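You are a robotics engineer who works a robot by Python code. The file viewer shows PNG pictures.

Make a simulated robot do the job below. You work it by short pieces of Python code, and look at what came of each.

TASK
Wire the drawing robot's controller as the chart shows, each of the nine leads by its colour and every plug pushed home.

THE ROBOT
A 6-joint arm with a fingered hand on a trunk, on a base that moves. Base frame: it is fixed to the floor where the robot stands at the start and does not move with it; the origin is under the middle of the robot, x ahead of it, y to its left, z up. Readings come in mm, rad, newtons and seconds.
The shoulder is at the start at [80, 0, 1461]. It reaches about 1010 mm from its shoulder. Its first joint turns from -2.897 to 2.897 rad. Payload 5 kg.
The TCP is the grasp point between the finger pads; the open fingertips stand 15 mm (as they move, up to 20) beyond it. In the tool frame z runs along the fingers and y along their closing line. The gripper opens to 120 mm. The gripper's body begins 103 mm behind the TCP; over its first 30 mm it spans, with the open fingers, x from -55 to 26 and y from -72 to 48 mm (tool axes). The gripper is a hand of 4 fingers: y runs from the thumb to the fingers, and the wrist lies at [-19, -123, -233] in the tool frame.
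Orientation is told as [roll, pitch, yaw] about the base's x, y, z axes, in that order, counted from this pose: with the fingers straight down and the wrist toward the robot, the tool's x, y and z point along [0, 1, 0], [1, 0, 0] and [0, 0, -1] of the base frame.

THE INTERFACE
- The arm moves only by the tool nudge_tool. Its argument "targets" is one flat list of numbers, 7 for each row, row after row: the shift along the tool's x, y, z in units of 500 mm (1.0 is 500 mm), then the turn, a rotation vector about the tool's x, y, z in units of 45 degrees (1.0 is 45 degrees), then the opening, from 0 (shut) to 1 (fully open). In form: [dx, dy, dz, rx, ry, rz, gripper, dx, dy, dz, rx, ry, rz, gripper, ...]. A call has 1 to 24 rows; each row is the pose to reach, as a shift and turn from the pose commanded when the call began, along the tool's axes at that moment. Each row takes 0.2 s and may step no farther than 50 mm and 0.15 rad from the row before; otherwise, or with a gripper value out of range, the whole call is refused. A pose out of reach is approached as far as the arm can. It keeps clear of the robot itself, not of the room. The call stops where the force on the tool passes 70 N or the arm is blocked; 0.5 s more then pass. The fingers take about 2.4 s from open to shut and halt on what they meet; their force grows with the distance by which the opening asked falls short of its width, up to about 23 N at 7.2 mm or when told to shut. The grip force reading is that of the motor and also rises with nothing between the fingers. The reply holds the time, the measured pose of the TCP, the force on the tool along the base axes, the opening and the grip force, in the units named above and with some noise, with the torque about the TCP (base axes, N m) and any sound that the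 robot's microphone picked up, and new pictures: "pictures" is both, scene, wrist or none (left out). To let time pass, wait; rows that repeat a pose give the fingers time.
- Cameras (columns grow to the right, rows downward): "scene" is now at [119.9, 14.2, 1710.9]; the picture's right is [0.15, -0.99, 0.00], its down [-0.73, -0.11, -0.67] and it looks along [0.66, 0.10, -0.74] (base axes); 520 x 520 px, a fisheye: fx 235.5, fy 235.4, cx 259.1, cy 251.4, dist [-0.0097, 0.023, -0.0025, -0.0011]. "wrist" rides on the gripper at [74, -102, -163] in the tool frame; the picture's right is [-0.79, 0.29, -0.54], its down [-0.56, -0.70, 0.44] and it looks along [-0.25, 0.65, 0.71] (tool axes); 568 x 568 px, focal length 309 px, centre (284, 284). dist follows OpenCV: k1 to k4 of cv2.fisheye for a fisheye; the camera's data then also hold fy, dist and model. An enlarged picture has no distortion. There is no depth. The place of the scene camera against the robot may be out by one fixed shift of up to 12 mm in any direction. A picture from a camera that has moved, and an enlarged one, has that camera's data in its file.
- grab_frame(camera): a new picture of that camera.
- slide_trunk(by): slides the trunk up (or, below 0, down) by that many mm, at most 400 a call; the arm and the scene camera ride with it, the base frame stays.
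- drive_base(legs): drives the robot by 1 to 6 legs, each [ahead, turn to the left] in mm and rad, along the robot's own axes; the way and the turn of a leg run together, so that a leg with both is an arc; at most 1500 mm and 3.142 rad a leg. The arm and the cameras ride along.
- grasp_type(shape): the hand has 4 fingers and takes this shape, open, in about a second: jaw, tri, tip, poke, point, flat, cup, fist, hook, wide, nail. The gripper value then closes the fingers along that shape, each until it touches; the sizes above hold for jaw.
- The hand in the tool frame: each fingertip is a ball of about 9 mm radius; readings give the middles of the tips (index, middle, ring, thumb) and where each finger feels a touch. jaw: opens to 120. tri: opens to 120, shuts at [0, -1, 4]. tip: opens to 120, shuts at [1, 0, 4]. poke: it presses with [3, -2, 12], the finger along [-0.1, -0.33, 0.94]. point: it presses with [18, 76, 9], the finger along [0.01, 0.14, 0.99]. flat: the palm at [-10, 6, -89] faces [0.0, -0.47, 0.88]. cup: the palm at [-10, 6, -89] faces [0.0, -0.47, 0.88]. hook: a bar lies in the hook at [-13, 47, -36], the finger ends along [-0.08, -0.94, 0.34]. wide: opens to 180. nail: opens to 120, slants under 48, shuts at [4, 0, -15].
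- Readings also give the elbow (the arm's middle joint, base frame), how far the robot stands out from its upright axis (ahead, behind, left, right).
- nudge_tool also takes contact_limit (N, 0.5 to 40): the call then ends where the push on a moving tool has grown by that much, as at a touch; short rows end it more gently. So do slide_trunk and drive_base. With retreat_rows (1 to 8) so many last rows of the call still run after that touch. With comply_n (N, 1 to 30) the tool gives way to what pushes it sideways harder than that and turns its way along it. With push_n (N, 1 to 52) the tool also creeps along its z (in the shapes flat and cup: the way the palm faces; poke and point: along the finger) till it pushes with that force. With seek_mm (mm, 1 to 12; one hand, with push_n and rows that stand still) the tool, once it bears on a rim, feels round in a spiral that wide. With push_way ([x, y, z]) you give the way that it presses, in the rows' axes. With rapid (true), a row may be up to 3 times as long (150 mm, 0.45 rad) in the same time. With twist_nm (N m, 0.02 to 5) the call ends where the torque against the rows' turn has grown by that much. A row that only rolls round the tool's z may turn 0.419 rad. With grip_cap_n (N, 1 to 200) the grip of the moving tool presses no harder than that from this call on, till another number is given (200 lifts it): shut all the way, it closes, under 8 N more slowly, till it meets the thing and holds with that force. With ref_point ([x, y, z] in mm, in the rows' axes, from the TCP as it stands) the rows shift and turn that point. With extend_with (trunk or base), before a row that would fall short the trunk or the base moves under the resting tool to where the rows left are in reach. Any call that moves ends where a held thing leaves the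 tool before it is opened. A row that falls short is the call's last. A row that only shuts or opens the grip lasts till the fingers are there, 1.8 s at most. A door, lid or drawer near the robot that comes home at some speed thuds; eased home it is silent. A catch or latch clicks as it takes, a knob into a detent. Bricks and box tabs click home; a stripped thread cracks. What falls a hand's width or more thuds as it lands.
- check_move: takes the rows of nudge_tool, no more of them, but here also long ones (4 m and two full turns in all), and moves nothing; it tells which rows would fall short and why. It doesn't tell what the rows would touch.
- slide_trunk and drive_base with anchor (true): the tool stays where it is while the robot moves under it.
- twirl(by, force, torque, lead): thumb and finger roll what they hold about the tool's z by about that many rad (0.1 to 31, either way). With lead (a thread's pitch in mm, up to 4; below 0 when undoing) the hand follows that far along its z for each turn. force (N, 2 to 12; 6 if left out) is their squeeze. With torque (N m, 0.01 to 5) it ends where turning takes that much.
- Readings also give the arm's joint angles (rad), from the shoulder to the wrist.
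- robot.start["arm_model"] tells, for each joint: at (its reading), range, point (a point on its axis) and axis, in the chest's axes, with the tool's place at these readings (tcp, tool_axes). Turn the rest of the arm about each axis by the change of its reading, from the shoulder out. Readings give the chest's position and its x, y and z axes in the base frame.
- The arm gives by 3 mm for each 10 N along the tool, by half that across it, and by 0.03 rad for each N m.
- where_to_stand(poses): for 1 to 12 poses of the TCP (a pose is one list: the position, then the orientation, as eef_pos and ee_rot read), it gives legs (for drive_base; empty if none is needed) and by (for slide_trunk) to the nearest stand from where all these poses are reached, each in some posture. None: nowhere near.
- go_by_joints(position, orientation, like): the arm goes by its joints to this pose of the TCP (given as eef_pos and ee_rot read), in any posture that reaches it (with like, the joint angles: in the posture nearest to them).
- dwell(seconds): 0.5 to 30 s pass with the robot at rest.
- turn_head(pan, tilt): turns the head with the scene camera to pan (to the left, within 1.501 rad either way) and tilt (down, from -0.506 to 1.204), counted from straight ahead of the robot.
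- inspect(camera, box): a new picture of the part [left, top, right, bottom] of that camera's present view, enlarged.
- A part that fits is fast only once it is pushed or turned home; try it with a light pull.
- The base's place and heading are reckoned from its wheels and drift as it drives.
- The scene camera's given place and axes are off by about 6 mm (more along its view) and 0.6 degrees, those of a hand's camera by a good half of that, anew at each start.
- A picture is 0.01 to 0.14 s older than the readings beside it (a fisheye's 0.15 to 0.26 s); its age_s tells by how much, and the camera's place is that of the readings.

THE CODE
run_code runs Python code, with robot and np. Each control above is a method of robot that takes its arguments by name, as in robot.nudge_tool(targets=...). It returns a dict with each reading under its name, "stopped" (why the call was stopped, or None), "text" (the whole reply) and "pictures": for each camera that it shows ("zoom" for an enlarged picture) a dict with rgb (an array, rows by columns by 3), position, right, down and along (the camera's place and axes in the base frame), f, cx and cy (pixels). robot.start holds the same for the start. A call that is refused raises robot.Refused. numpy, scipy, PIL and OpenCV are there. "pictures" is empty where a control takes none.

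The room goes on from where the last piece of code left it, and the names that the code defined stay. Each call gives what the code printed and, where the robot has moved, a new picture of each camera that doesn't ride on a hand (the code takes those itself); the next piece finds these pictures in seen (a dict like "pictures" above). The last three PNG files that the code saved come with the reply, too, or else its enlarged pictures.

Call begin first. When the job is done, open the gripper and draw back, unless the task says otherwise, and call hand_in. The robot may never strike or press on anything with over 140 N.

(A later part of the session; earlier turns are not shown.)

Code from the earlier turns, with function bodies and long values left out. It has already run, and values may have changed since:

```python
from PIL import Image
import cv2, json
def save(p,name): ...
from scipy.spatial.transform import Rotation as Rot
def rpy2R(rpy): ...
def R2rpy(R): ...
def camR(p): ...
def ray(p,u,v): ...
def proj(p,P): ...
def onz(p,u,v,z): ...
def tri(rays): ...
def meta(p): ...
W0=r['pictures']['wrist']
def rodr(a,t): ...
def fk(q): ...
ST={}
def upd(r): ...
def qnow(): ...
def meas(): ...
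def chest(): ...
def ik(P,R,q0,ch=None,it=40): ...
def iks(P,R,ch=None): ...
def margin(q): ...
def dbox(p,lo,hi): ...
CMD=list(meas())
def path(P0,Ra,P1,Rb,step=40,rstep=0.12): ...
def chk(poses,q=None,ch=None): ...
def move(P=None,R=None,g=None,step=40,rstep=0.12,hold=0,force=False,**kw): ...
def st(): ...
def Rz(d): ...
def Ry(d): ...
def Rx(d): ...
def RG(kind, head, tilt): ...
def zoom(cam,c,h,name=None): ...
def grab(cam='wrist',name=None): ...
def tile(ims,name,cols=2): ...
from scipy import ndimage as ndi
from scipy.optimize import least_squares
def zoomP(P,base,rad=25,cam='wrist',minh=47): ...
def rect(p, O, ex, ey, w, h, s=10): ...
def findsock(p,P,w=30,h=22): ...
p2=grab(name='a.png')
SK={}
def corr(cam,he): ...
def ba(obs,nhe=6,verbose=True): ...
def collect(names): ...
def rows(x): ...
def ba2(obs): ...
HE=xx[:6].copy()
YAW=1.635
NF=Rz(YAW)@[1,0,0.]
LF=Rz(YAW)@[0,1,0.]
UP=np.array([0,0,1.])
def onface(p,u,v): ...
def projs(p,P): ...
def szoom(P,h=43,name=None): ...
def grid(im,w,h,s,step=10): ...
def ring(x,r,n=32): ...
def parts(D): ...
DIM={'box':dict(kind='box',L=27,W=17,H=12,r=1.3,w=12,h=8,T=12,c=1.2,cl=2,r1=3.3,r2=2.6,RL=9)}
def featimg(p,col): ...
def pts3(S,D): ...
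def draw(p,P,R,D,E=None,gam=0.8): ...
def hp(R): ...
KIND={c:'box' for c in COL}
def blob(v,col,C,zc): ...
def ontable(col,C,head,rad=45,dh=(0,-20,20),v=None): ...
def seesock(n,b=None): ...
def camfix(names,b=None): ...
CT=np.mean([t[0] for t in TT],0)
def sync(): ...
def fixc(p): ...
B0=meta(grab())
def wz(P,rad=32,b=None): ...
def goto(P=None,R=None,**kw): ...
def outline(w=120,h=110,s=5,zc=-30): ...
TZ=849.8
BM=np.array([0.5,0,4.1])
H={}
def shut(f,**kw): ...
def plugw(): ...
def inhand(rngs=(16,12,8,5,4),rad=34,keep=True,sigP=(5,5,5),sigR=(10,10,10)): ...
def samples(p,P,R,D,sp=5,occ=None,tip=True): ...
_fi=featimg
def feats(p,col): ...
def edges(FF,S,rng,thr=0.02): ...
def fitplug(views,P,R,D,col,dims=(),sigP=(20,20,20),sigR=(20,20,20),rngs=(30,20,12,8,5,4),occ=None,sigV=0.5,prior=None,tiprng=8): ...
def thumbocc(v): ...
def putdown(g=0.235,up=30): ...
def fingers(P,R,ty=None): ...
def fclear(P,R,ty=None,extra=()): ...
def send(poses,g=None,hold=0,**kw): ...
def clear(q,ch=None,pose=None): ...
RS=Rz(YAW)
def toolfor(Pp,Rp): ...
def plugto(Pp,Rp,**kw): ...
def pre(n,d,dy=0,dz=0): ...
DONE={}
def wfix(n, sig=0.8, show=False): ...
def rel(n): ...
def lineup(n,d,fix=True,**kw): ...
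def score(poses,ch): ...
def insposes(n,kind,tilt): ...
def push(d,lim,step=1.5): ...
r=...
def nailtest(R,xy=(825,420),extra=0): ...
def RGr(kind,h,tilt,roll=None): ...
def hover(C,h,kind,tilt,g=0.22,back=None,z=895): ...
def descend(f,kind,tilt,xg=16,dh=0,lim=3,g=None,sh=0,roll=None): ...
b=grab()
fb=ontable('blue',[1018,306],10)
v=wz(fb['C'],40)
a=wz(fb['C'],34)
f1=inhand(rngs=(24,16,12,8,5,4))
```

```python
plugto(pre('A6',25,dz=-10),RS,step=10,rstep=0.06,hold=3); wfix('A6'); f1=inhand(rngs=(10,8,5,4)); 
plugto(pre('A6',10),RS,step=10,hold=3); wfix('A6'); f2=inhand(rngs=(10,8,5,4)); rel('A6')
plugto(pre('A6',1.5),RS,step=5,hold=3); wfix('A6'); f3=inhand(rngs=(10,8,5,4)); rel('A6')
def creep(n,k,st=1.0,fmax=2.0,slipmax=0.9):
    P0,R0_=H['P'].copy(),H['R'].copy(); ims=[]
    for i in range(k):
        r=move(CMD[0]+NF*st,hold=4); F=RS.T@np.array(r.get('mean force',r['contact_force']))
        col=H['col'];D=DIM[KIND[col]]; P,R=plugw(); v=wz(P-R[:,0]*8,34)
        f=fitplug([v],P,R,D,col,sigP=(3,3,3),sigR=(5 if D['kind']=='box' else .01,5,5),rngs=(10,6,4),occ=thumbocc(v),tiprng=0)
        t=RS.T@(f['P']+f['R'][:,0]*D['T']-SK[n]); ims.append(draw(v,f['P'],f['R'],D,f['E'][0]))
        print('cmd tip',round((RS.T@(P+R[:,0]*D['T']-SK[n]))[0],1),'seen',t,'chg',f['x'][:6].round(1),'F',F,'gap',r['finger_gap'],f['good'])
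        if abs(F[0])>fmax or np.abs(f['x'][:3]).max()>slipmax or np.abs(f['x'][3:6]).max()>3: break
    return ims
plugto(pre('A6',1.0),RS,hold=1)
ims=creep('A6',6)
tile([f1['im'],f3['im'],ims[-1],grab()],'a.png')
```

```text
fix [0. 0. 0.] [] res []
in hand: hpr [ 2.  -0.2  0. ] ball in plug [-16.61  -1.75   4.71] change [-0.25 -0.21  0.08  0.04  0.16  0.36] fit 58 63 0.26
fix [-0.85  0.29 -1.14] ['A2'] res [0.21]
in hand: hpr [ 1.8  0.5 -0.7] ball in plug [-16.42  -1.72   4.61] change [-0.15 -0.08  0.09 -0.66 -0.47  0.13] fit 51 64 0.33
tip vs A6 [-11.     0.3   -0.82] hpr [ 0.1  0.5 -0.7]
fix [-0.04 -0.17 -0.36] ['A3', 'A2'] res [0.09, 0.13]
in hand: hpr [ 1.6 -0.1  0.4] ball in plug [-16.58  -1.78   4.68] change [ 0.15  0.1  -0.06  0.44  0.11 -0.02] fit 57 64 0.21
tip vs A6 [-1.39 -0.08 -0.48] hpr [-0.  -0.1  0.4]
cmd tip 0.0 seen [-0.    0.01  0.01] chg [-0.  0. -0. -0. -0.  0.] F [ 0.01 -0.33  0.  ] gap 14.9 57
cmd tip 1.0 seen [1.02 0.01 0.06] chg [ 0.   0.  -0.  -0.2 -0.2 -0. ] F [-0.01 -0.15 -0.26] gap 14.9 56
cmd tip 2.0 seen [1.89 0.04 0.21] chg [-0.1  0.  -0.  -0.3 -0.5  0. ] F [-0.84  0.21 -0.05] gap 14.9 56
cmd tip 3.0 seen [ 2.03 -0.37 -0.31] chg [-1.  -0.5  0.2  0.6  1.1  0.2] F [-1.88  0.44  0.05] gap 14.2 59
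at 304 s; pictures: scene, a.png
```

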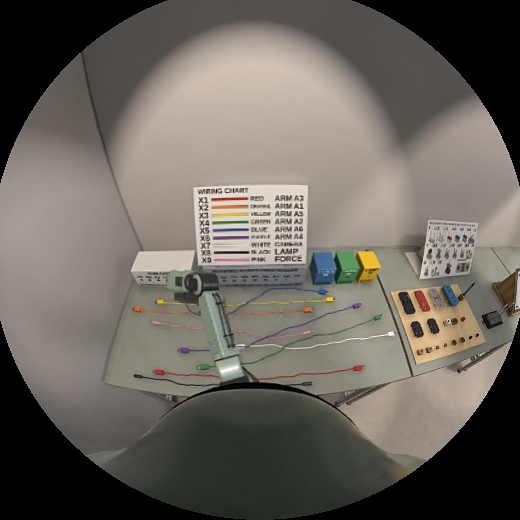

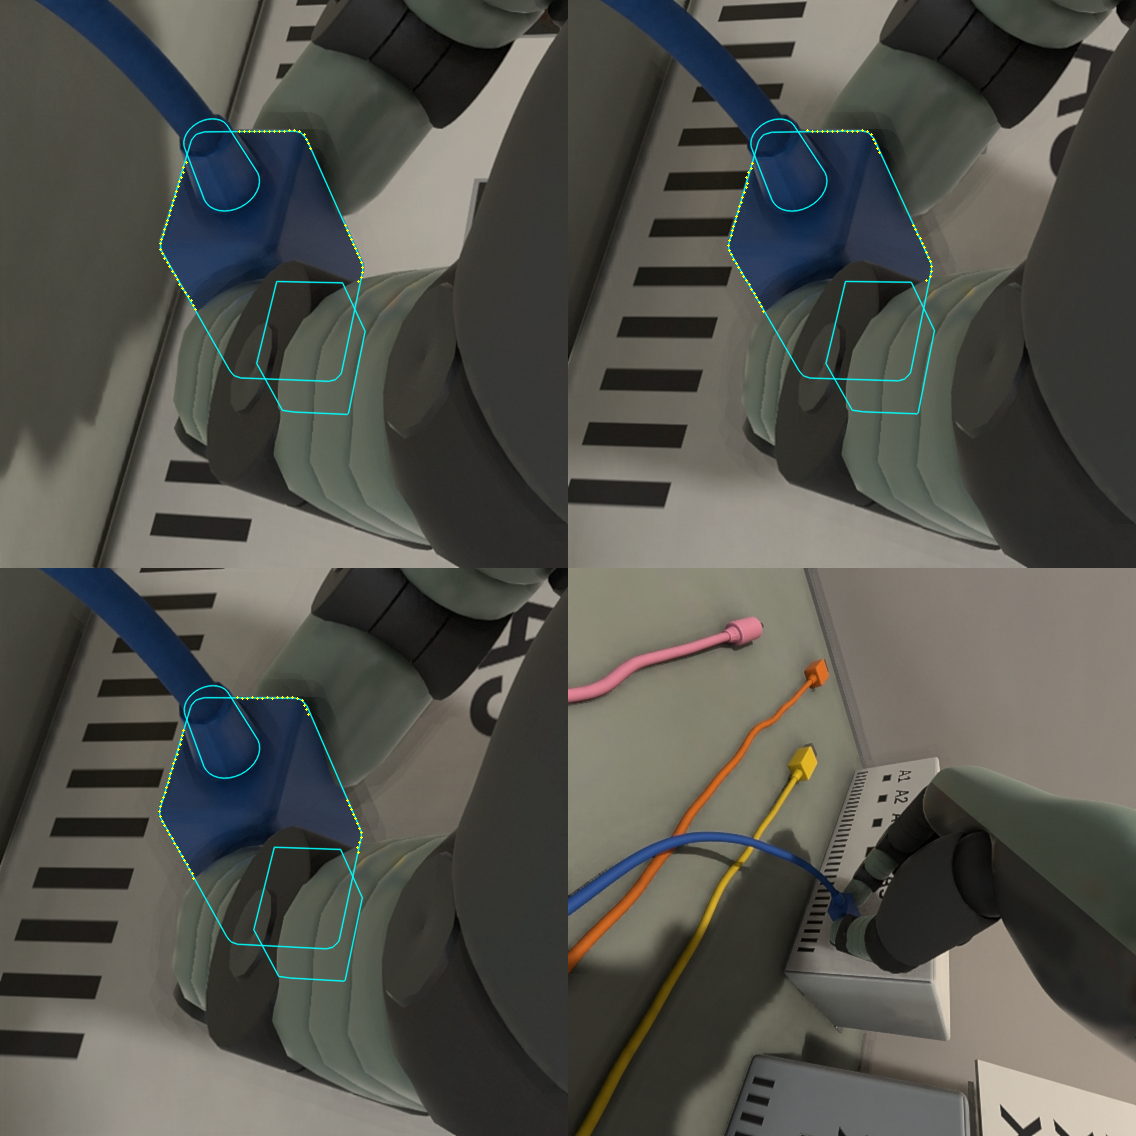

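```python
move(CMD[0]-NF*7,step=3,hold=2); f=inhand(rngs=(10,8,5,4)); rel('A6')
plugto(pre('A6',4,dy=-16),RS,step=6,hold=2); plugto(pre('A6',1.5,dy=-16),RS,hold=2)
ims=creep('A6',6,fmax=1.2,slipmax=0.6)
move(CMD[0]-NF*7,step=3,hold=2); f=inhand(rngs=(10,8,5,4)); rel('A6')
O=SK['A6']+LF*40+[0,0,-20]; v=wz(O,70); im=rect(v,O,-LF,-UP,180,80,6); Image.fromarray(grid(im,180,80,6,20)).save('a.png')
```

```text
in hand: hpr [ 2.  -0.4  1.6] ball in plug [-16.26  -1.27   4.73] change [-0.36 -0.36 -0.02  1.65  0.36  0.33] fit 60 63 0.23
tip vs A6 [-4.36 -0.2  -0.19] hpr [ 0.3 -0.4  1.6]
cmd tip -0.5 seen [ -1.31 -16.39   0.67] chg [-0.8 -0.5  0.4 -0.2 -0.5  0.1] F [-0.34  0.1  -0.05] gap 15.2 54
in hand: hpr [ 2.1  1.  -0.2] ball in plug [-16.33  -1.37   4.6 ] change [ 0.14  0.11  0.17 -0.17 -0.98  0.51] fit 50 61 0.4
tip vs A6 [ -7.37 -15.65   0.62] hpr [ 0.5  1.  -0.2]
at 309 s; pictures: scene, a.png
```

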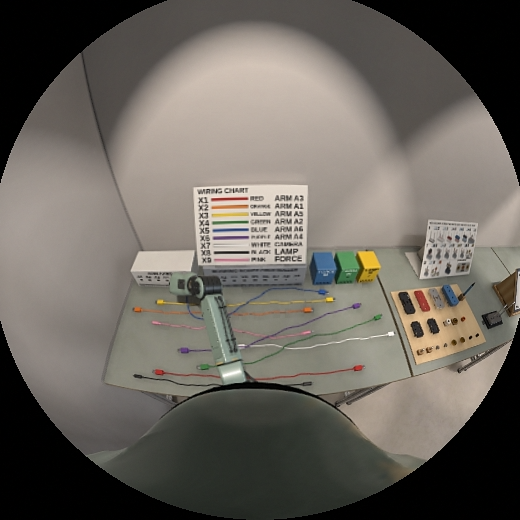

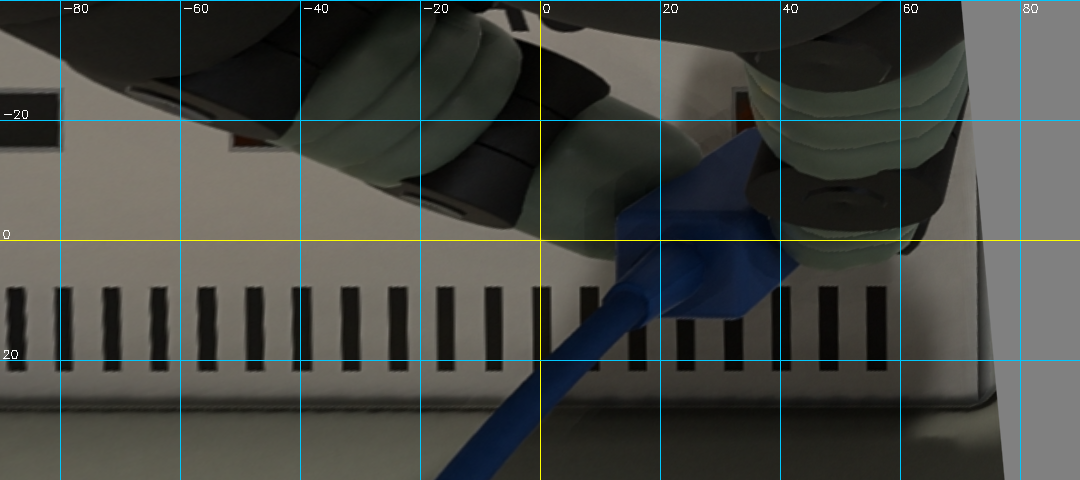

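```python
def darkrects(v,O,w,h,s=8):
    im=rect(v,O,-LF,-UP,w,h,s); g=cv2.GaussianBlur(im[...,1].astype(np.float32),(0,0),1.0)
    k=int(11*s)|1; bg=cv2.morphologyEx(g,cv2.MORPH_CLOSE,np.ones((k,k),np.uint8)); q=(g+2)/(bg+2)
    L,n=ndi.label(q<0.62); out=[]
    for i,sl in enumerate(ndi.find_objects(L),1):
        m=L[sl]==i
        if m.sum()<6*s*s or sl[0].start<2 or sl[1].start<2 or sl[0].stop>g.shape[0]-2 or sl[1].stop>g.shape[1]-2: continue
        yy,xx=np.nonzero(m); fill=len(yy)/(12*xx.std()*yy.std()+1e-9)
        if fill<0.96: continue
        c=(np.array([xx.mean()+sl[1].start,yy.mean()+sl[0].start])+.5)/s-[w/2,h/2]; Q=O-LF*c[0]-UP*c[1]
        out.append(dict(P=Q,uv=proj(v,Q),w=xx.std()*12**.5/s,h=yy.std()*12**.5/s,v=v))
    return out,im
def isslit(d): return 2.2<d['w']<4.2 and 13.0<d['h']<15.2
def scanface(ys,dz=-18):
    out=[]
    for y in ys:
        O=SK['X1']+LF*(y-SK['X1'][1])/LF[1]+UP*dz; v=wz(O,42)
        if v is None: continue
        out+=darkrects(v,O,70,66)[0]
    return out
def camsolve(pairs,sig=1.0,sigr=1.5,wts=None):
    # pairs of (detection, true point) -> small correction of the camera
    v0=pairs[0][0]['v']; o=v0['position']; D=np.array([ray(d['v'],*d['uv'])[1] for d,_ in pairs]); X=np.array([p for _,p in pairs]); w=np.full(len(X),1/0.08) if wts is None else np.array(wts)
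    def e(x): return np.cross(X-o-x[:3],D@Rot.from_rotvec(x[3:]/1000).as_matrix().T)
    s=least_squares(lambda x:np.r_[(e(x)*w[:,None]).ravel(),x[:3]/sig,x[3:]/sigr],np.zeros(6),loss='soft_l1')
    return s.x,np.linalg.norm(e(s.x),axis=1)
SL=[]
def mapslits(ys):
    ds=scanface(ys); pr=[]
    for d in ds:
        k=min(SK,key=lambda k:np.linalg.norm(SK[k]-d['P']))
        ex={'X7':(12.9,5.6),'CAMERA':(12.9,5.6),'X8':(5,5),'LAMP':(5,5),'X9':(3.4,3.4),'FORCE':(3.4,3.4)}.get(k,(13,9))
        if np.linalg.norm(SK[k]-d['P'])<5 and abs(d['w']/ex[0]-1)<.13 and abs(d['h']/ex[1]-1)<.13: pr.append((d,SK[k],k))
    x,e=camsolve([p[:2] for p in pr]); print('sockets',[p[2] for p in pr],x,e)
    out=[]
    for d in ds:
        if isslit(d):
            o,dd=ray(d['v'],*d['uv']); o=o+x[:3]; dd=Rot.from_rotvec(x[3:]/1000).apply(dd); out.append(o+dd*((SK['X1']-o)@NF)/(dd@NF))
    out=np.array(sorted(out,key=lambda p:p[1])); return out
plugto(pre('A6',45,dy=40,dz=25),RS,step=12,hold=3); sync(); s1=mapslits([280,330,380,430,480,520]); grab(name='a.png')
plugto(pre('A6',45,dy=0,dz=25),RS,step=12,hold=3); sync(); s2=mapslits([280,330,380,430,480,520])
for s in (s1,s2): print(np.c_[(s-SK['A6'])@LF,s[:,2]].T)
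```

```text
sockets ['A6', 'A6', 'A1'] [-0.48 -0.03 -0.11 -0.29  0.16  0.43] [0.02 0.02 0.01]
sockets ['A2', 'A1'] [-0.45  0.42  0.02 -0.11  0.08  0.56] [0.02 0.02]
[[-16.53  -8.55  -8.52  -0.66  -0.62   7.36  15.32  23.34  31.29  39.31  47.33  47.35  55.35  55.37  63.27  71.24  79.37 127.21 135.29 143.32 143.34
  151.34 151.36 159.19 167.28 175.24 183.39 183.39 191.25 191.26 199.36 199.36 207.26 215.29 223.4  231.45]
 [865.04 865.04 865.02 865.04 865.04 865.03 865.03 865.03 865.04 865.03 865.03 865.06 865.04 865.06 865.05 865.02 865.04 865.04 865.02 865.03 865.03
  865.01 865.01 865.01 865.   865.   865.04 864.99 865.   865.   865.01 865.01 864.99 864.99 864.98 864.98]]
[[-16.32  -8.37  -8.35  -0.47  -0.45   7.44  15.4   23.45  31.46  39.39  95.31  95.33 103.34 103.36 111.24 119.32 127.28 135.38 143.35 143.37 151.35
  151.42 159.26 167.35 175.26 183.41 183.41 191.24 191.27 199.35 199.36 207.25 207.27 215.27 223.4  231.47]
 [865.21 865.21 865.21 865.2  865.19 865.19 865.2  865.21 865.13 865.14 865.1  865.09 865.12 865.1  865.14 865.06 865.09 865.1  865.08 865.06 865.09
  865.06 865.07 865.03 865.04 865.02 865.01 865.05 864.99 865.04 864.99 865.   864.99 864.98 864.97 864.99]]
at 313 s; pictures: scene, a.png
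```

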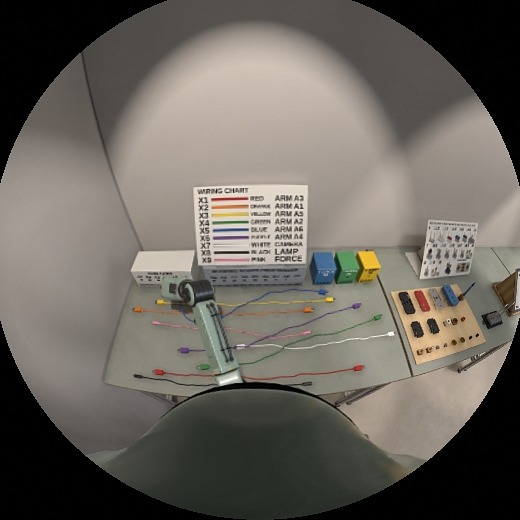

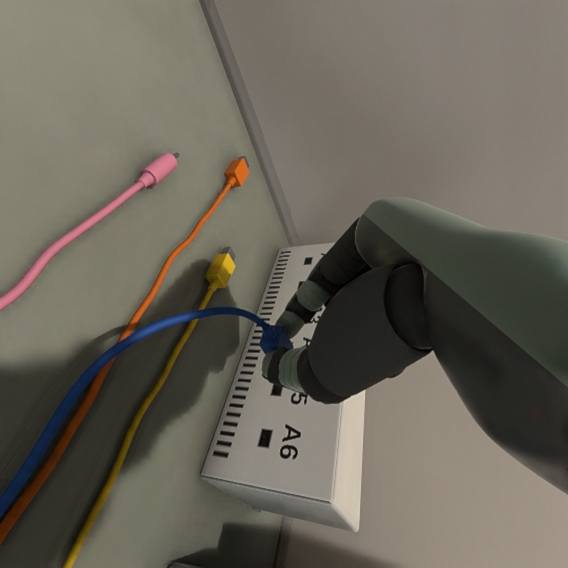

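```python
SL=[np.r_[(SK['A6']+LF*(-16.65+8*k))[:2],865.03] for k in range(32)]
EXS={'X7':(12.9,5.6),'CAMERA':(12.9,5.6),'X8':(5,5),'LAMP':(5,5),'X9':(3.4,3.4),'FORCE':(3.4,3.4)}
def wfix(n,offs=(-45,0,45,100),sig=1.0,tol=3.5,verbose=True):
    ds=scanface([SK[n][1]+o for o in offs]); pr=[];w=[];ns=[]
    for d in ds:
        if isslit(d) and SL:
            P=min(SL,key=lambda p:np.linalg.norm(p-d['P']))
            if abs((P-d['P'])@LF)<tol and abs(P[2]-d['P'][2])<6: pr.append((d,P)); w.append(1/0.12)
        else:
            k=min(SK,key=lambda k:np.linalg.norm(SK[k]-d['P'])); ex=EXS.get(k,(13,9))
            if k not in DONE and np.linalg.norm(SK[k]-d['P'])<7 and abs(d['w']/ex[0]-1)<.12 and abs(d['h']/ex[1]-1)<.12: pr.append((d,SK[k])); w.append(1/0.05); ns.append(k)
    if len(pr)<1: print('NO FIX'); return None
    x,e=camsolve(pr,sig=sig,wts=w); o=CMD[0]+CMD[1]@CT; c=CMD[0].copy()
    CMD[1]=Rot.from_rotvec(x[3:]/1000).as_matrix()@CMD[1]; CMD[0]=o+x[:3]-CMD[1]@CT
    if verbose: print('fix',CMD[0]-c,x[3:],len(pr),sorted(set(ns)),'res',np.median(e).round(2),e.max().round(2))
    return CMD[0]-c
def camray(): 
    d=CMD[0]+CMD[1]@H['P']-(CMD[0]+CMD[1]@CT); return d/np.linalg.norm(d)
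def creep(n,k,st=1.0,fmax=1.5,slipmax=0.7,fix=False):
    ims=[]
    for i in range(k):
        r=move(CMD[0]+NF*st,hold=5); F=RS.T@np.array(r.get('mean force',r['contact_force']))
        if fix: wfix(n,verbose=False)
        col=H['col'];D=DIM[KIND[col]]; P,R=plugw(); v=wz(P-R[:,0]*8,34); cr=camray()
        f=fitplug([v],P,R,D,col,sigP=(3,3,3),sigR=(5 if D['kind']=='box' else .01,5,5),rngs=(10,6,4),occ=thumbocc(v),tiprng=0,prior=lambda P2,R2:((P2-P)@cr)/0.15)
        t=RS.T@(f['P']+f['R'][:,0]*D['T']-SK[n]); ims.append(draw(v,f['P'],f['R'],D,f['E'][0]))
        print('cmd tip',RS.T@(P+R[:,0]*D['T']-SK[n]),'seen',t,'chg',f['x'][:6].round(1),'F',F,'gap',r['finger_gap'],f['good'])
        if abs(F[0])>fmax or np.abs(f['x'][:3]).max()>slipmax or np.abs(f['x'][3:6]).max()>3.5: break
    return ims
plugto(pre('A6',6,dy=-16),RS,step=10,hold=3); wfix('A6')
Hs=[]
for i in range(4):
    move(CMD[0]+[0,0,(-1)**i*0.5],hold=1); inhand(rngs=(8,5,4)); Hs.append((H['P'],H['R']))
H['P']=np.mean([h[0] for h in Hs],0); H['R']=Rot.from_matrix([h[1] for h in Hs]).mean().as_matrix()
plugto(pre('A6',2,dy=-16),RS,hold=3); wfix('A6')
ims=creep('A6',8,st=0.7,fix=True,fmax=1.2)
move(CMD[0]-NF*7,step=3,hold=2); f=inhand(rngs=(10,8,5,4),keep=False); save(dict(rgb=f['im']),'a.png')
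```

```text
fix [0.42 0.24 0.21] [ 2.31  0.12 -1.21] 17 ['A3'] res 0.06 0.17
in hand: hpr [ 1.   0.4 -2. ] ball in plug [-16.44  -2.     4.73] change [ 0.16  0.43 -0.18 -2.13 -0.41 -0.59] fit 55 62 0.31
in hand: hpr [ 0.5  0.3 -1.9] ball in plug [-16.28  -1.82   4.63] change [-0.16 -0.19  0.1   0.05  0.16 -0.5 ] fit 55 62 0.39
in hand: hpr [ 1.6 -0.3 -1.6] ball in plug [-16.75  -2.19   4.94] change [ 0.38  0.45 -0.32  0.34  0.55  1.12] fit 55 62 0.32
in hand: hpr [ 0.6  0.2 -1.9] ball in plug [-16.27  -1.81   4.63] change [-0.41 -0.45  0.32 -0.26 -0.49 -0.98] fit 56 63 0.35
fix [ 0.48  0.52 -0.71] [ 1.4   1.14 -2.06] 17 ['A3'] res 0.07 0.13
cmd tip [ -0.45 -15.59  -0.91] seen [ -0.69 -14.9   -0.95] chg [-0.2  0.   0.1  0.9  0.3  1.4] F [0.25 0.   0.1 ] gap 13.6 55
cmd tip [ -0.39 -15.56  -0.97] seen [ -0.62 -14.88  -1.  ] chg [-0.2  0.   0.1  0.8  0.3  1.4] F [ 0.13 -0.06 -0.17] gap 13.6 54
cmd tip [  0.67 -15.03  -1.33] seen [  0.25 -15.04  -1.87] chg [-0.4  0.5 -0.3  1.6  0.6 -1.2] F [ 0.    0.13 -0.34] gap 14.5 54
cmd tip [  1.16 -14.88  -1.12] seen [  0.78 -14.96  -1.63] chg [-0.4  0.5 -0.3  1.6  0.5 -1.3] F [-0.33  0.34 -0.06] gap 14.5 55
cmd tip [  1.19 -14.9   -1.07] seen [  1.01 -15.09  -1.26] chg [-0.2  0.5 -0.1 -0.3  0.2 -1.4] F [-0.04  0.09 -0.4 ] gap 15.4 48
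cmd tip [  1.69 -15.9   -0.96] seen [  1.29 -15.74  -1.48] chg [-0.4  0.5 -0.1  0.6  1.  -0.7] F [-0.96  0.16  0.01] gap 15.4 54
cmd tip [  1.92 -15.96  -0.78] seen [  1.66 -15.71  -1.34] chg [-0.3 -0.2 -0.1  0.3  0.9  1.1] F [-2.61  0.13 -0.34] gap 14.4 48
in hand: hpr [-5.2 -2.4  5. ] ball in plug [-15.31  -1.37   5.48] change [-1.11 -0.26 -0.66  5.18  1.82 -6.68] fit 43 58 0.43
at 328 s; pictures: scene, a.png
```

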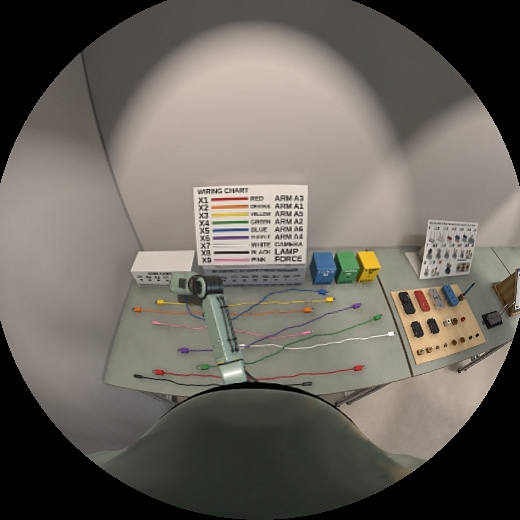

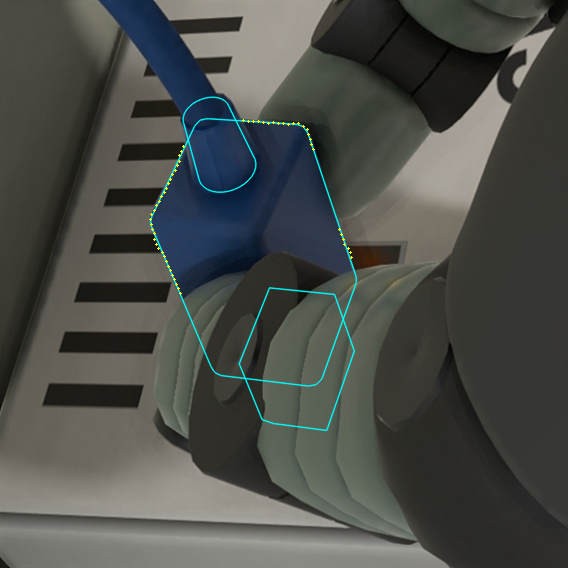

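```python
f=inhand(rngs=(16,10,8,5,4))
plugto(pre('A6',45,dy=40,dz=20),RS,step=10,hold=3); wfix('A6')
O=SK['A6']-LF*20+UP*45; v=wz(O,45); im=rect(v,O,-LF,-UP,70,70,10); 
z=szoom(SK['A6']+[30,0,60],30)
tile([grid(im,70,70,10,5),z,f['im']],'a.png',3)
```

```text
in hand: hpr [-4.7 -2.5  5.6] ball in plug [-15.48  -1.47   5.6 ] change [-0.95 -0.09 -0.75  5.79  1.91 -6.28] fit 45 58 0.43
fix [0.   0.81 0.63] [ 0.35 -3.42  1.57] 20 ['A5', 'A6'] res 0.07 0.15
at 331 s; pictures: scene
```

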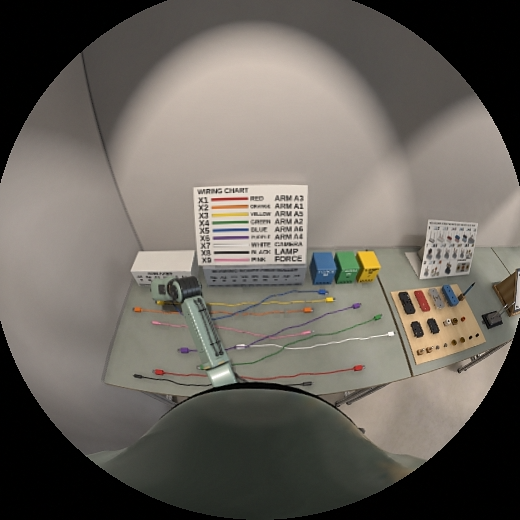

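View /workdir/runs/start0/a.png

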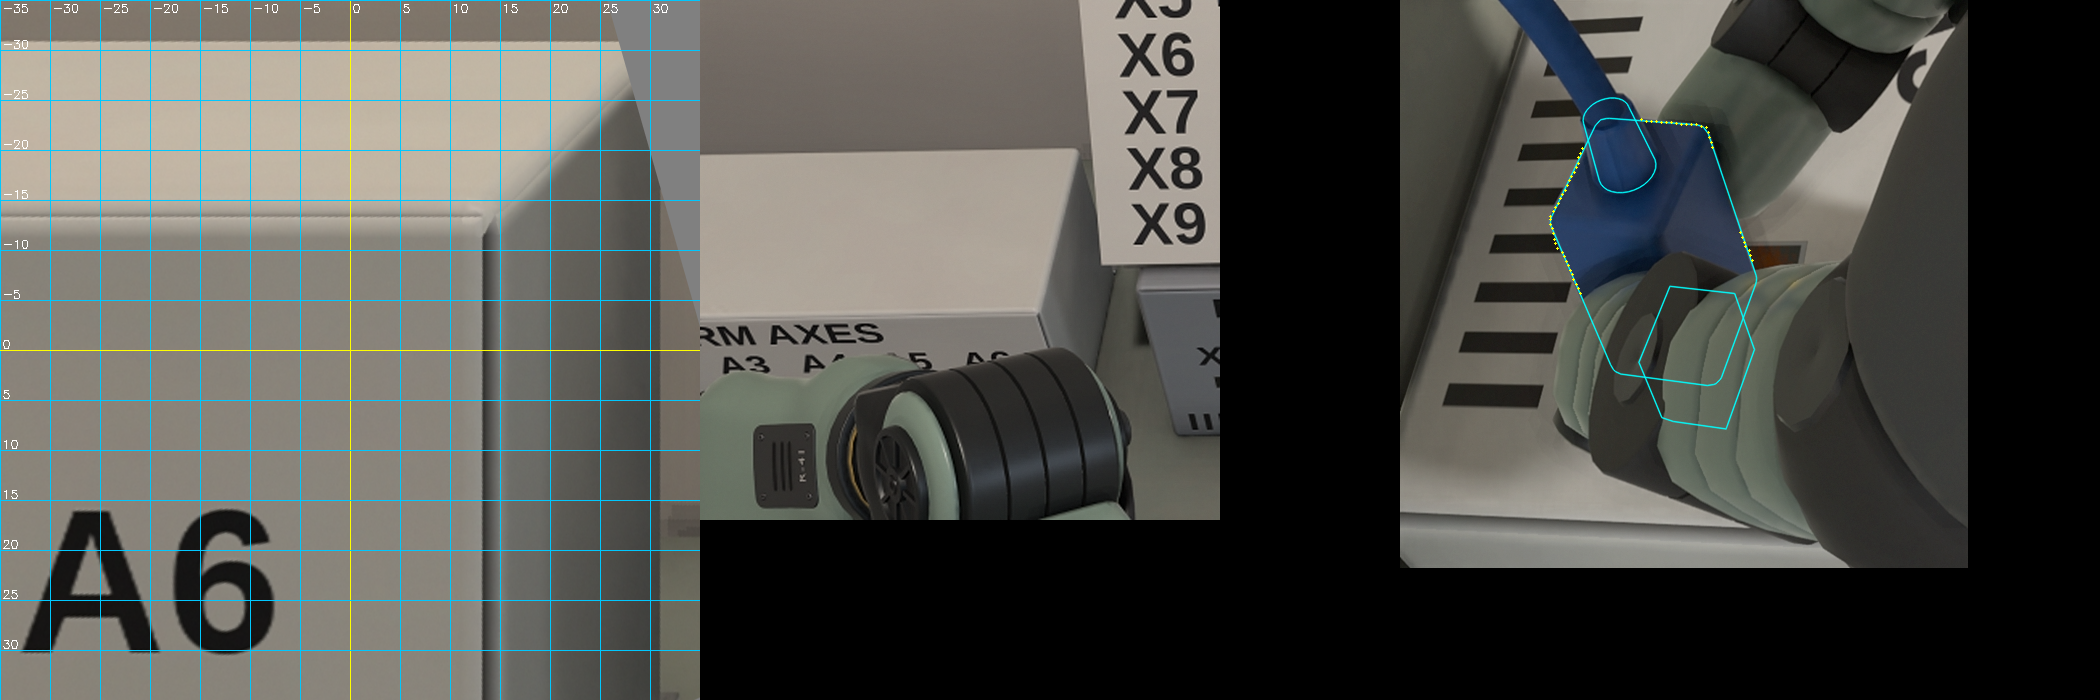

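```python
CORN=SK['A6']-LF*36+UP*60
Rc=Rz(YAW+45); xg=-(H['R'].T@(BM-H['P']))[0]; print(xg)
Pc=CORN+Rc[:,0]*(xg+7)+UP*7.1
plugto(Pc+[-50,-30,10],Rz(25),step=15,rstep=0.08); plugto(Pc+UP*8,Rc,step=12,rstep=0.08,hold=2); sync()
f1=inhand(rngs=(10,8,5,4)); print(fclear(*toolfor(Pc-UP*5,Rc)))
plugto(Pc+UP*3,Rc,force=True,hold=1)
r=move(CMD[0]-UP*6,contact_limit=2.5,step=1,force=True); print(plugw()[0]-Pc,r['contact_force'],r.get('touch'))
f2=inhand(rngs=(10,8,5,4),keep=False); tile([f1['im'],f2['im'],grab()],'a.png',3)
```

```text
15.48224026534805
Traceback (most recent call last):
  File "code55", line 5, in <module>
    plugto(Pc+[-50,-30,10],Rz(25),step=15,rstep=0.08); plugto(Pc+UP*8,Rc,step=12,rstep=0.08,hold=2); sync()
                                                       ~~~~~~^^^^^^^^^^^^^^^^^^^^^^^^^^^^^^^^^^^^^^
  File "code39", line 5, in plugto
    def plugto(Pp,Rp,**kw): return move(*toolfor(np.array(Pp,float),Rp),**kw)
                                   ~~~~^^^^^^^^^^^^^^^^^^^^^^^^^^^^^^^^^^^^^^
  File "code7", line 73, in move
    if c['margin']<0.02 or c['clear'][0]<0 or c['err']>2e-3 or c['jump']>0.8: raise Exception('path: %s'%c)
                                                                              ^^^^^^^^^^^^^^^^^^^^^^^^^^^^^
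Exception: path: {'q': array([-0.14,  0.73,  1.11,  0.94, -1.76, -2.32]), 'margin': 0.25, 'clear': (-15, 'chart', 'td'), 'jump': np.float64(0.14), 'err': np.float64(0.0)}
at 333 s; pictures: scene
```

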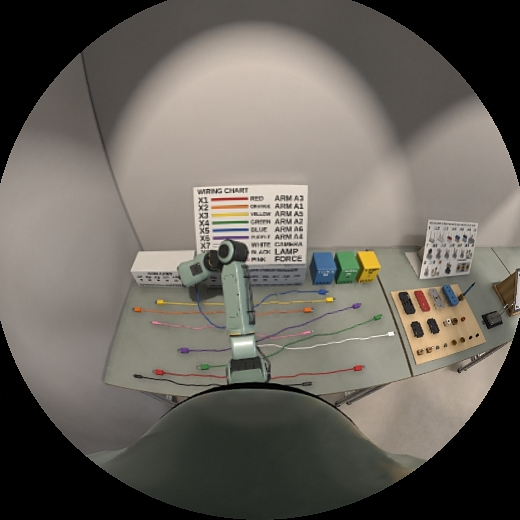

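```python
c1=corr(p2,HE); c2=corr(W0,HE)
print('BL on z=961',onz(c1,60,208,961),onz(c2,393,184.5,961),'BR',onz(c1,420,199,961), 'ctrl TL',onz(c1,81,211,960))
BLc=onz(c1,60,208,961); 
for cam,uv in((c1,(15,0)),(c2,(483,74))):
    o,d=ray(cam,*uv); t=((BLc-o)@LF)/(d@LF); Q=o+d*t; print(Q,(Q-SK['X1'])@NF)
print((BLc-SK['X1'])@NF)
save(grab(),'a.png')
```

```text
BL on z=961 [1117.1   251.56  961.  ] [1145.91  214.46  961.  ] BR [1136.72 -211.08  961.  ] ctrl TL [1113.07  231.52  960.  ]
[1213.03  254.3  1112.29] 137.07094039620765
[1199.95  253.92 1243.08] 123.98211071906354
41.09791646100535
at 333 s; pictures: a.png
```

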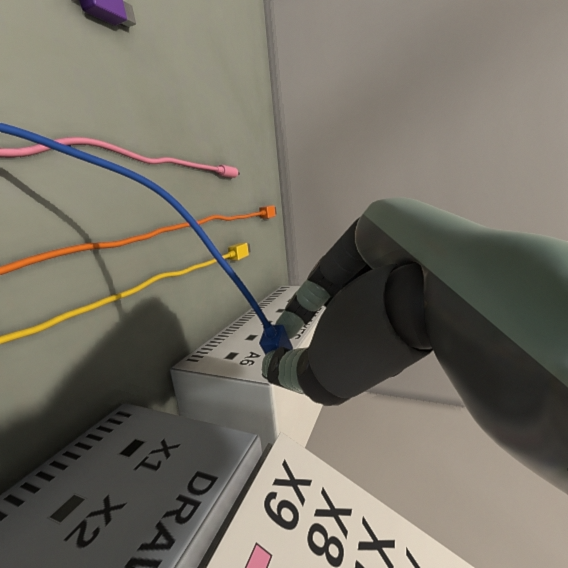

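```python
cn=fixc(B0)
for n,rs in [('chart BL',[ray(cn,283,434),ray(c1,60,208),ray(c2,393,184.5)]),('ctrl TL',[ray(cn,258,437),ray(c1,81,211)])]:
    Q,e=tri(rs); print(n,Q,e,(Q-SK['X1'])@NF)
    if n=='chart BL': BLc=Q
for cam,uv in((c1,(15,0)),(c2,(483,74))):
    o,d=ray(cam,*uv); t=((BLc-o)@LF)/(d@LF); Q=o+d*t; print(Q,(Q-SK['X1'])@NF)
print(onface(c1,420,199))
n,X,r_=fingers(*toolfor(Pc-UP*5,Rc))
for a,b,c in zip(n,X,r_): print(a,b,round((b-SK['X1'])@NF),c)
```

```text
chart BL [1085.77  236.02  984.05] [1.17, 1.64, 0.93] 9.34350997293019
ctrl TL [1085.34  222.67  974.92] [4.66, 4.66] 8.531872039017987
[1166.57  238.33 1121.25] 90.17330127452978
[1247.59  240.64 1241.26] 171.22606361150204
[1087.83 -163.59  994.73]
it [1069.58  284.88  966.98] -5 9.3
id [1053.62  284.87  977.45] -21 9.0
im [1032.97  275.64  998.36] -42 10.0
ik [1007.78  243.71 1037.32] -68 11.0
tt [1092.94  265.89  968.41] 17 9.7
td [1094.05  246.35  985.52] 18 12.0
tm [1084.69  217.75 1014.16] 8 15.0
tb [1068.87  199.95 1034.65] -9 20.0
mm [1041.76  285.4  1010.72] -33 10.0
md [1066.8   265.47 1007.08] -9 9.0
rm [1054.09  295.7  1029.23] -21 11.0
rp [1064.2   289.11 1027.68] -11 10.0
rk [1034.78  273.52 1067.23] -41 12.0
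pl [1066.19  240.79 1086.07] -10 14.0
cam [1061.27   76.62 1049.84] -20 22.0
at 333 s; pictures: none, as the robot has not moved
```

```python
def clear(q,ch=None,pose=None):
    c,C=ch if ch is not None else chest()
    p,R,pts,axs=fk(q); pts=pts@C.T+c; p=C@p+c; R=C@R
    sp=[];nm=[]
    for a,b,rad in[(1,2,70),(2,3,65),(3,4,58),(4,5,45)]:
        for t in np.linspace(0,1,5): sp.append(np.r_[pts[a]*(1-t)+pts[b]*t,rad]); nm.append('L%d'%a)
    for l,rad in[([-15,-50,-140],42),([-15,-10,-120],38)]: sp.append(np.r_[p+R@l,rad]); nm.append('palm')
    n,X,r=fingers(p,R); sp=np.r_[np.array(sp),np.c_[X,r-1]]; nm+=n; X=sp[:,:3]; Q=(X-SK['X1'])@RS; s=Q[:,0]
    ch_=np.hypot(np.maximum(0,(-s+6+(X[:,2]-984)*0.58)*0.865),np.maximum(0,np.abs(Q[:,1]+168)-222))
    d={'table':dbox(X,[595,-2000,810],[1300,600,850])+np.array([8*(k in('it','tt')) for k in nm]),'wall':586-X[:,1],'back':1225-X[:,0],
       'box':np.minimum(dbox(Q,[0,-712,-60],[120,370,61]),dbox(Q,[0,-375,-60],[120,38,84])),
       'chart':np.where(X[:,2]>970,ch_,999)}
    m={k:(v-sp[:,3]).min() for k,v in d.items()}; k=min(m,key=m.get)
    return round(float(m[k])),k,nm[int(np.argmin(d[k]-sp[:,3]))]
def topview(C,w=160,h=160,s=4,z=852,rad=None):
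    O=np.array([C[0],C[1],z],float); v=wz(O,rad or max(w,h)*0.55); return rect(v,O,[0,-1,0],[-1,0,0],w,h,s),v
def cableat(col,C,w=36,h=50):
    # centre line of a cord that runs roughly along y near C
    im,v=topview(C,w,h,6,z=TZ+2.3,rad=38); F=_fi(dict(rgb=im),col); m=F>np.median(F)+0.5*(np.percentile(F,98)-np.median(F))
    L,n=ndi.label(m); i=1+np.argmax([np.ptp(np.nonzero(L==k)[1]) for k in range(1,n+1)]); yy,xx=np.nonzero(L==i)
    y=C[1]-((xx+.5)/6-w/2); x=C[0]-((yy+.5)/6-h/2); k=np.polyfit(y-C[1],x,1)
    im=im.copy(); im[L==i]=im[L==i]//2+[0,100,100]
    print('cord',col,'x',round(k[1],1),'normal heading',round(np.degrees(-np.arctan(k[0])),1),'width',round(len(xx)/36/(np.ptp(xx)/6),1)); return np.array([k[1],C[1],TZ+4.5]),np.degrees(-np.arctan(k[0])),im
plugto([1020,320,905],Rz(5),step=15,rstep=0.08,hold=3); sync(); wfix('A6')
cp,ch_,im=cableat('yellow',[988,318]); f=inhand(rngs=(10,8,5,4)); tile([im,f['im'],grab()],'a.png',3)
```

```text
fix [-0.45  0.39  0.17] [ 0.42 -0.25  0.46] 10 ['A6'] res 0.05 0.09
cord yellow x 990.2 normal heading 0.8 width 5.9
in hand: hpr [10.6  0.3 -3.4] ball in plug [-17.02  -1.44   5.23] change [ 1.44 -0.04  0.31 -3.38 -0.45  5.6 ] fit 57 61 0.26
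at 335 s; pictures: scene, a.png
```

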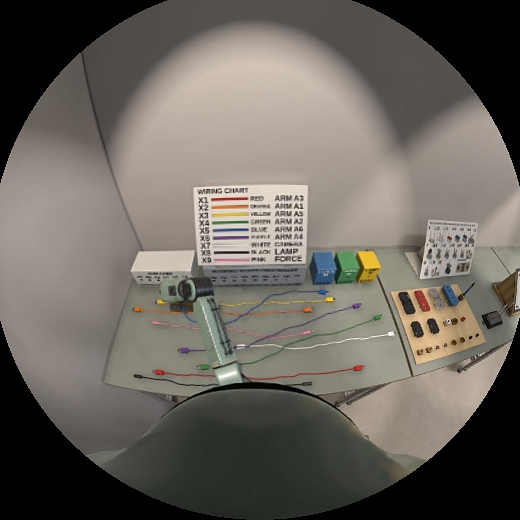

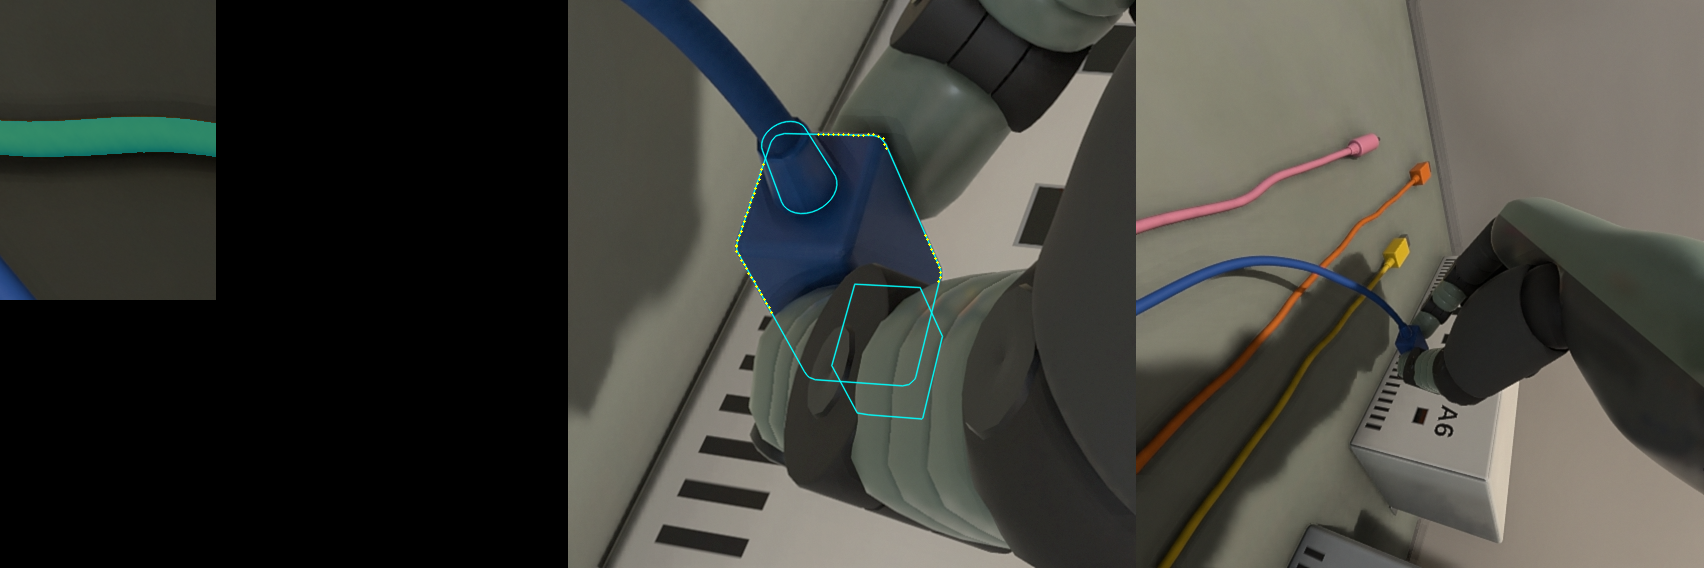

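```python
def laydown(cp,h,xs=24,pitch=10,g=0.23,up=30):
    D=DIM[KIND[H['col']]]; Rp=Rz(h)@Ry(pitch); Pp=np.array(cp)-Rp@[-xs,0,-D['H']/2]
    plugto(Pp+UP*14,Rp,step=12,rstep=0.08); plugto(Pp+UP*3,Rp,step=5)
    r=move(CMD[0]-UP*5,contact_limit=2.0,step=1); print('down',plugw()[0]-Pp,r['contact_force'],r.get('touch'))
    move(g=g,hold=4); P,R=plugw(); move(CMD[0]+UP*up,step=8,hold=2); sync(); return P,R
def resting(col,P,R,rad=42,rngs=(30,20,12,8,5,4)):
    D=DIM[KIND[col]]; v=wz(P-R[:,0]*10,rad)
    def prior(P2,R2):
        low=min(P2[2]+(R2@q)[2] for q in ([-1,0,-D['H']/2],[D['T']-D['cl'],0,-D['h']/2],[-D['L']+1,0,-D['H']/2]))
        return (low-TZ)/0.4
    f=fitplug([v],P,R,D,col,sigP=(8,8,8),sigR=(4 if D['kind']=='box' else .01,10,15),occ=thumbocc(v),prior=prior,rngs=rngs)
    f['C']=f['P']-f['R'][:,0]*D['L']/2; f['h']=hp(f['R'])[0]; f['im']=draw(v,f['P'],f['R'],D,f['E'][0]); f['col']=col
    print(col,'centre',f['C'],'hpr',hp(f['R']),'fit',f['good'],f['n'],round(f['med'],2),'change',f['x'][:6].round(1)); return f
P,R=laydown([cp[0],cp[1],TZ+4.3],ch_); move(CMD[0]+NF*12,hold=2); wfix('A6')
fb=resting('blue',P,R); tile([fb['im'],grab()],'a.png')
```

```text
down [ 0.  0. -2.] [-0.4, 0.8, 1.5] [[0.8, 9.1, 4.2], None, None, [-0.4, -7.8, 3.8]]
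fix [-1.5  -0.08  0.41] [-0.26  0.04  0.73] 6 [] res 0.03 0.05
blue centre [1005.34  323.4   857.46] hpr [22.6 -2.7 -0.5] fit 110 130 0.34 change [ 4.   5.2  0.9 -2.9 -7.3 21.6]
at 343 s; pictures: scene, a.png
```

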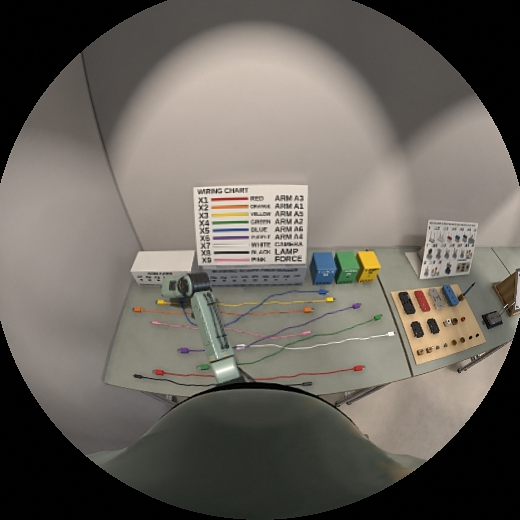

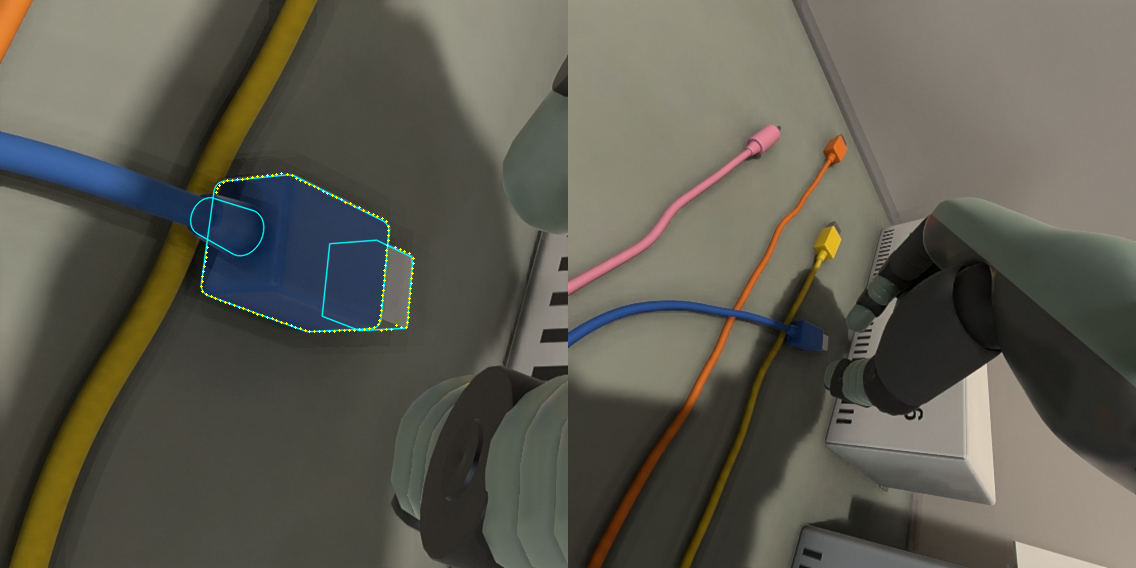

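```python
move([960,330,930],RG('B',-20,20)); move([930,330,930],RG('A',100,15)); 
hover([986,415],91,'A',20,g=0.23); sync(); fy=ontable('yellow',[986,415],91)
hover(fb['C'],23,'A',15,g=0.23); wfix('A6'); fb=ontable('blue',fb['C'],23)
descend(fb,'A',15,xg=12); shut(fb); move(CMD[0]+[0,0,30],step=8,hold=2); f1=inhand(rngs=(24,16,12,8,5,4))
tile([fy['im'],fb['im'],f1['im']],'a.png',3)
```

```text
yellow centre [985.51 411.75 856.93] hpr [90.4 -0.2  0.5] fit 132 158 0.25 to face 85.9
fix [-0.4   0.62  1.05] [-3.83  5.3  -4.11] 27 ['A4', 'A5', 'A6'] res 0.03 0.14
blue centre [1005.37  323.68  857.11] hpr [22.8 -0.2  1. ] fit 131 160 0.36 to face 68.5
STOPPED: stopped in row 5: the force on the tool changed by as much a
ball height 12.0 touch [None, None, None, [-6.4, -25.7, 14.1]] F [0.4, 0.2, 0.5]
gap 13.8 gf 10.2 F [0.2, -0.1, 0.0] tips [2.0, 14.3, 5.0] [-0.1, -17.7, 2.7] touch [[2.1, 7.3, 5.6], None, None, [-0.5, -10.1, 3.4]]
in hand: hpr [26.1  0.8 -3.1] ball in plug [-11.27  -1.79   3.12] change [ 0.68  0.82  1.47 -4.07 -1.1   3.32] fit 118 126 0.19
at 358 s; pictures: scene, a.png
```

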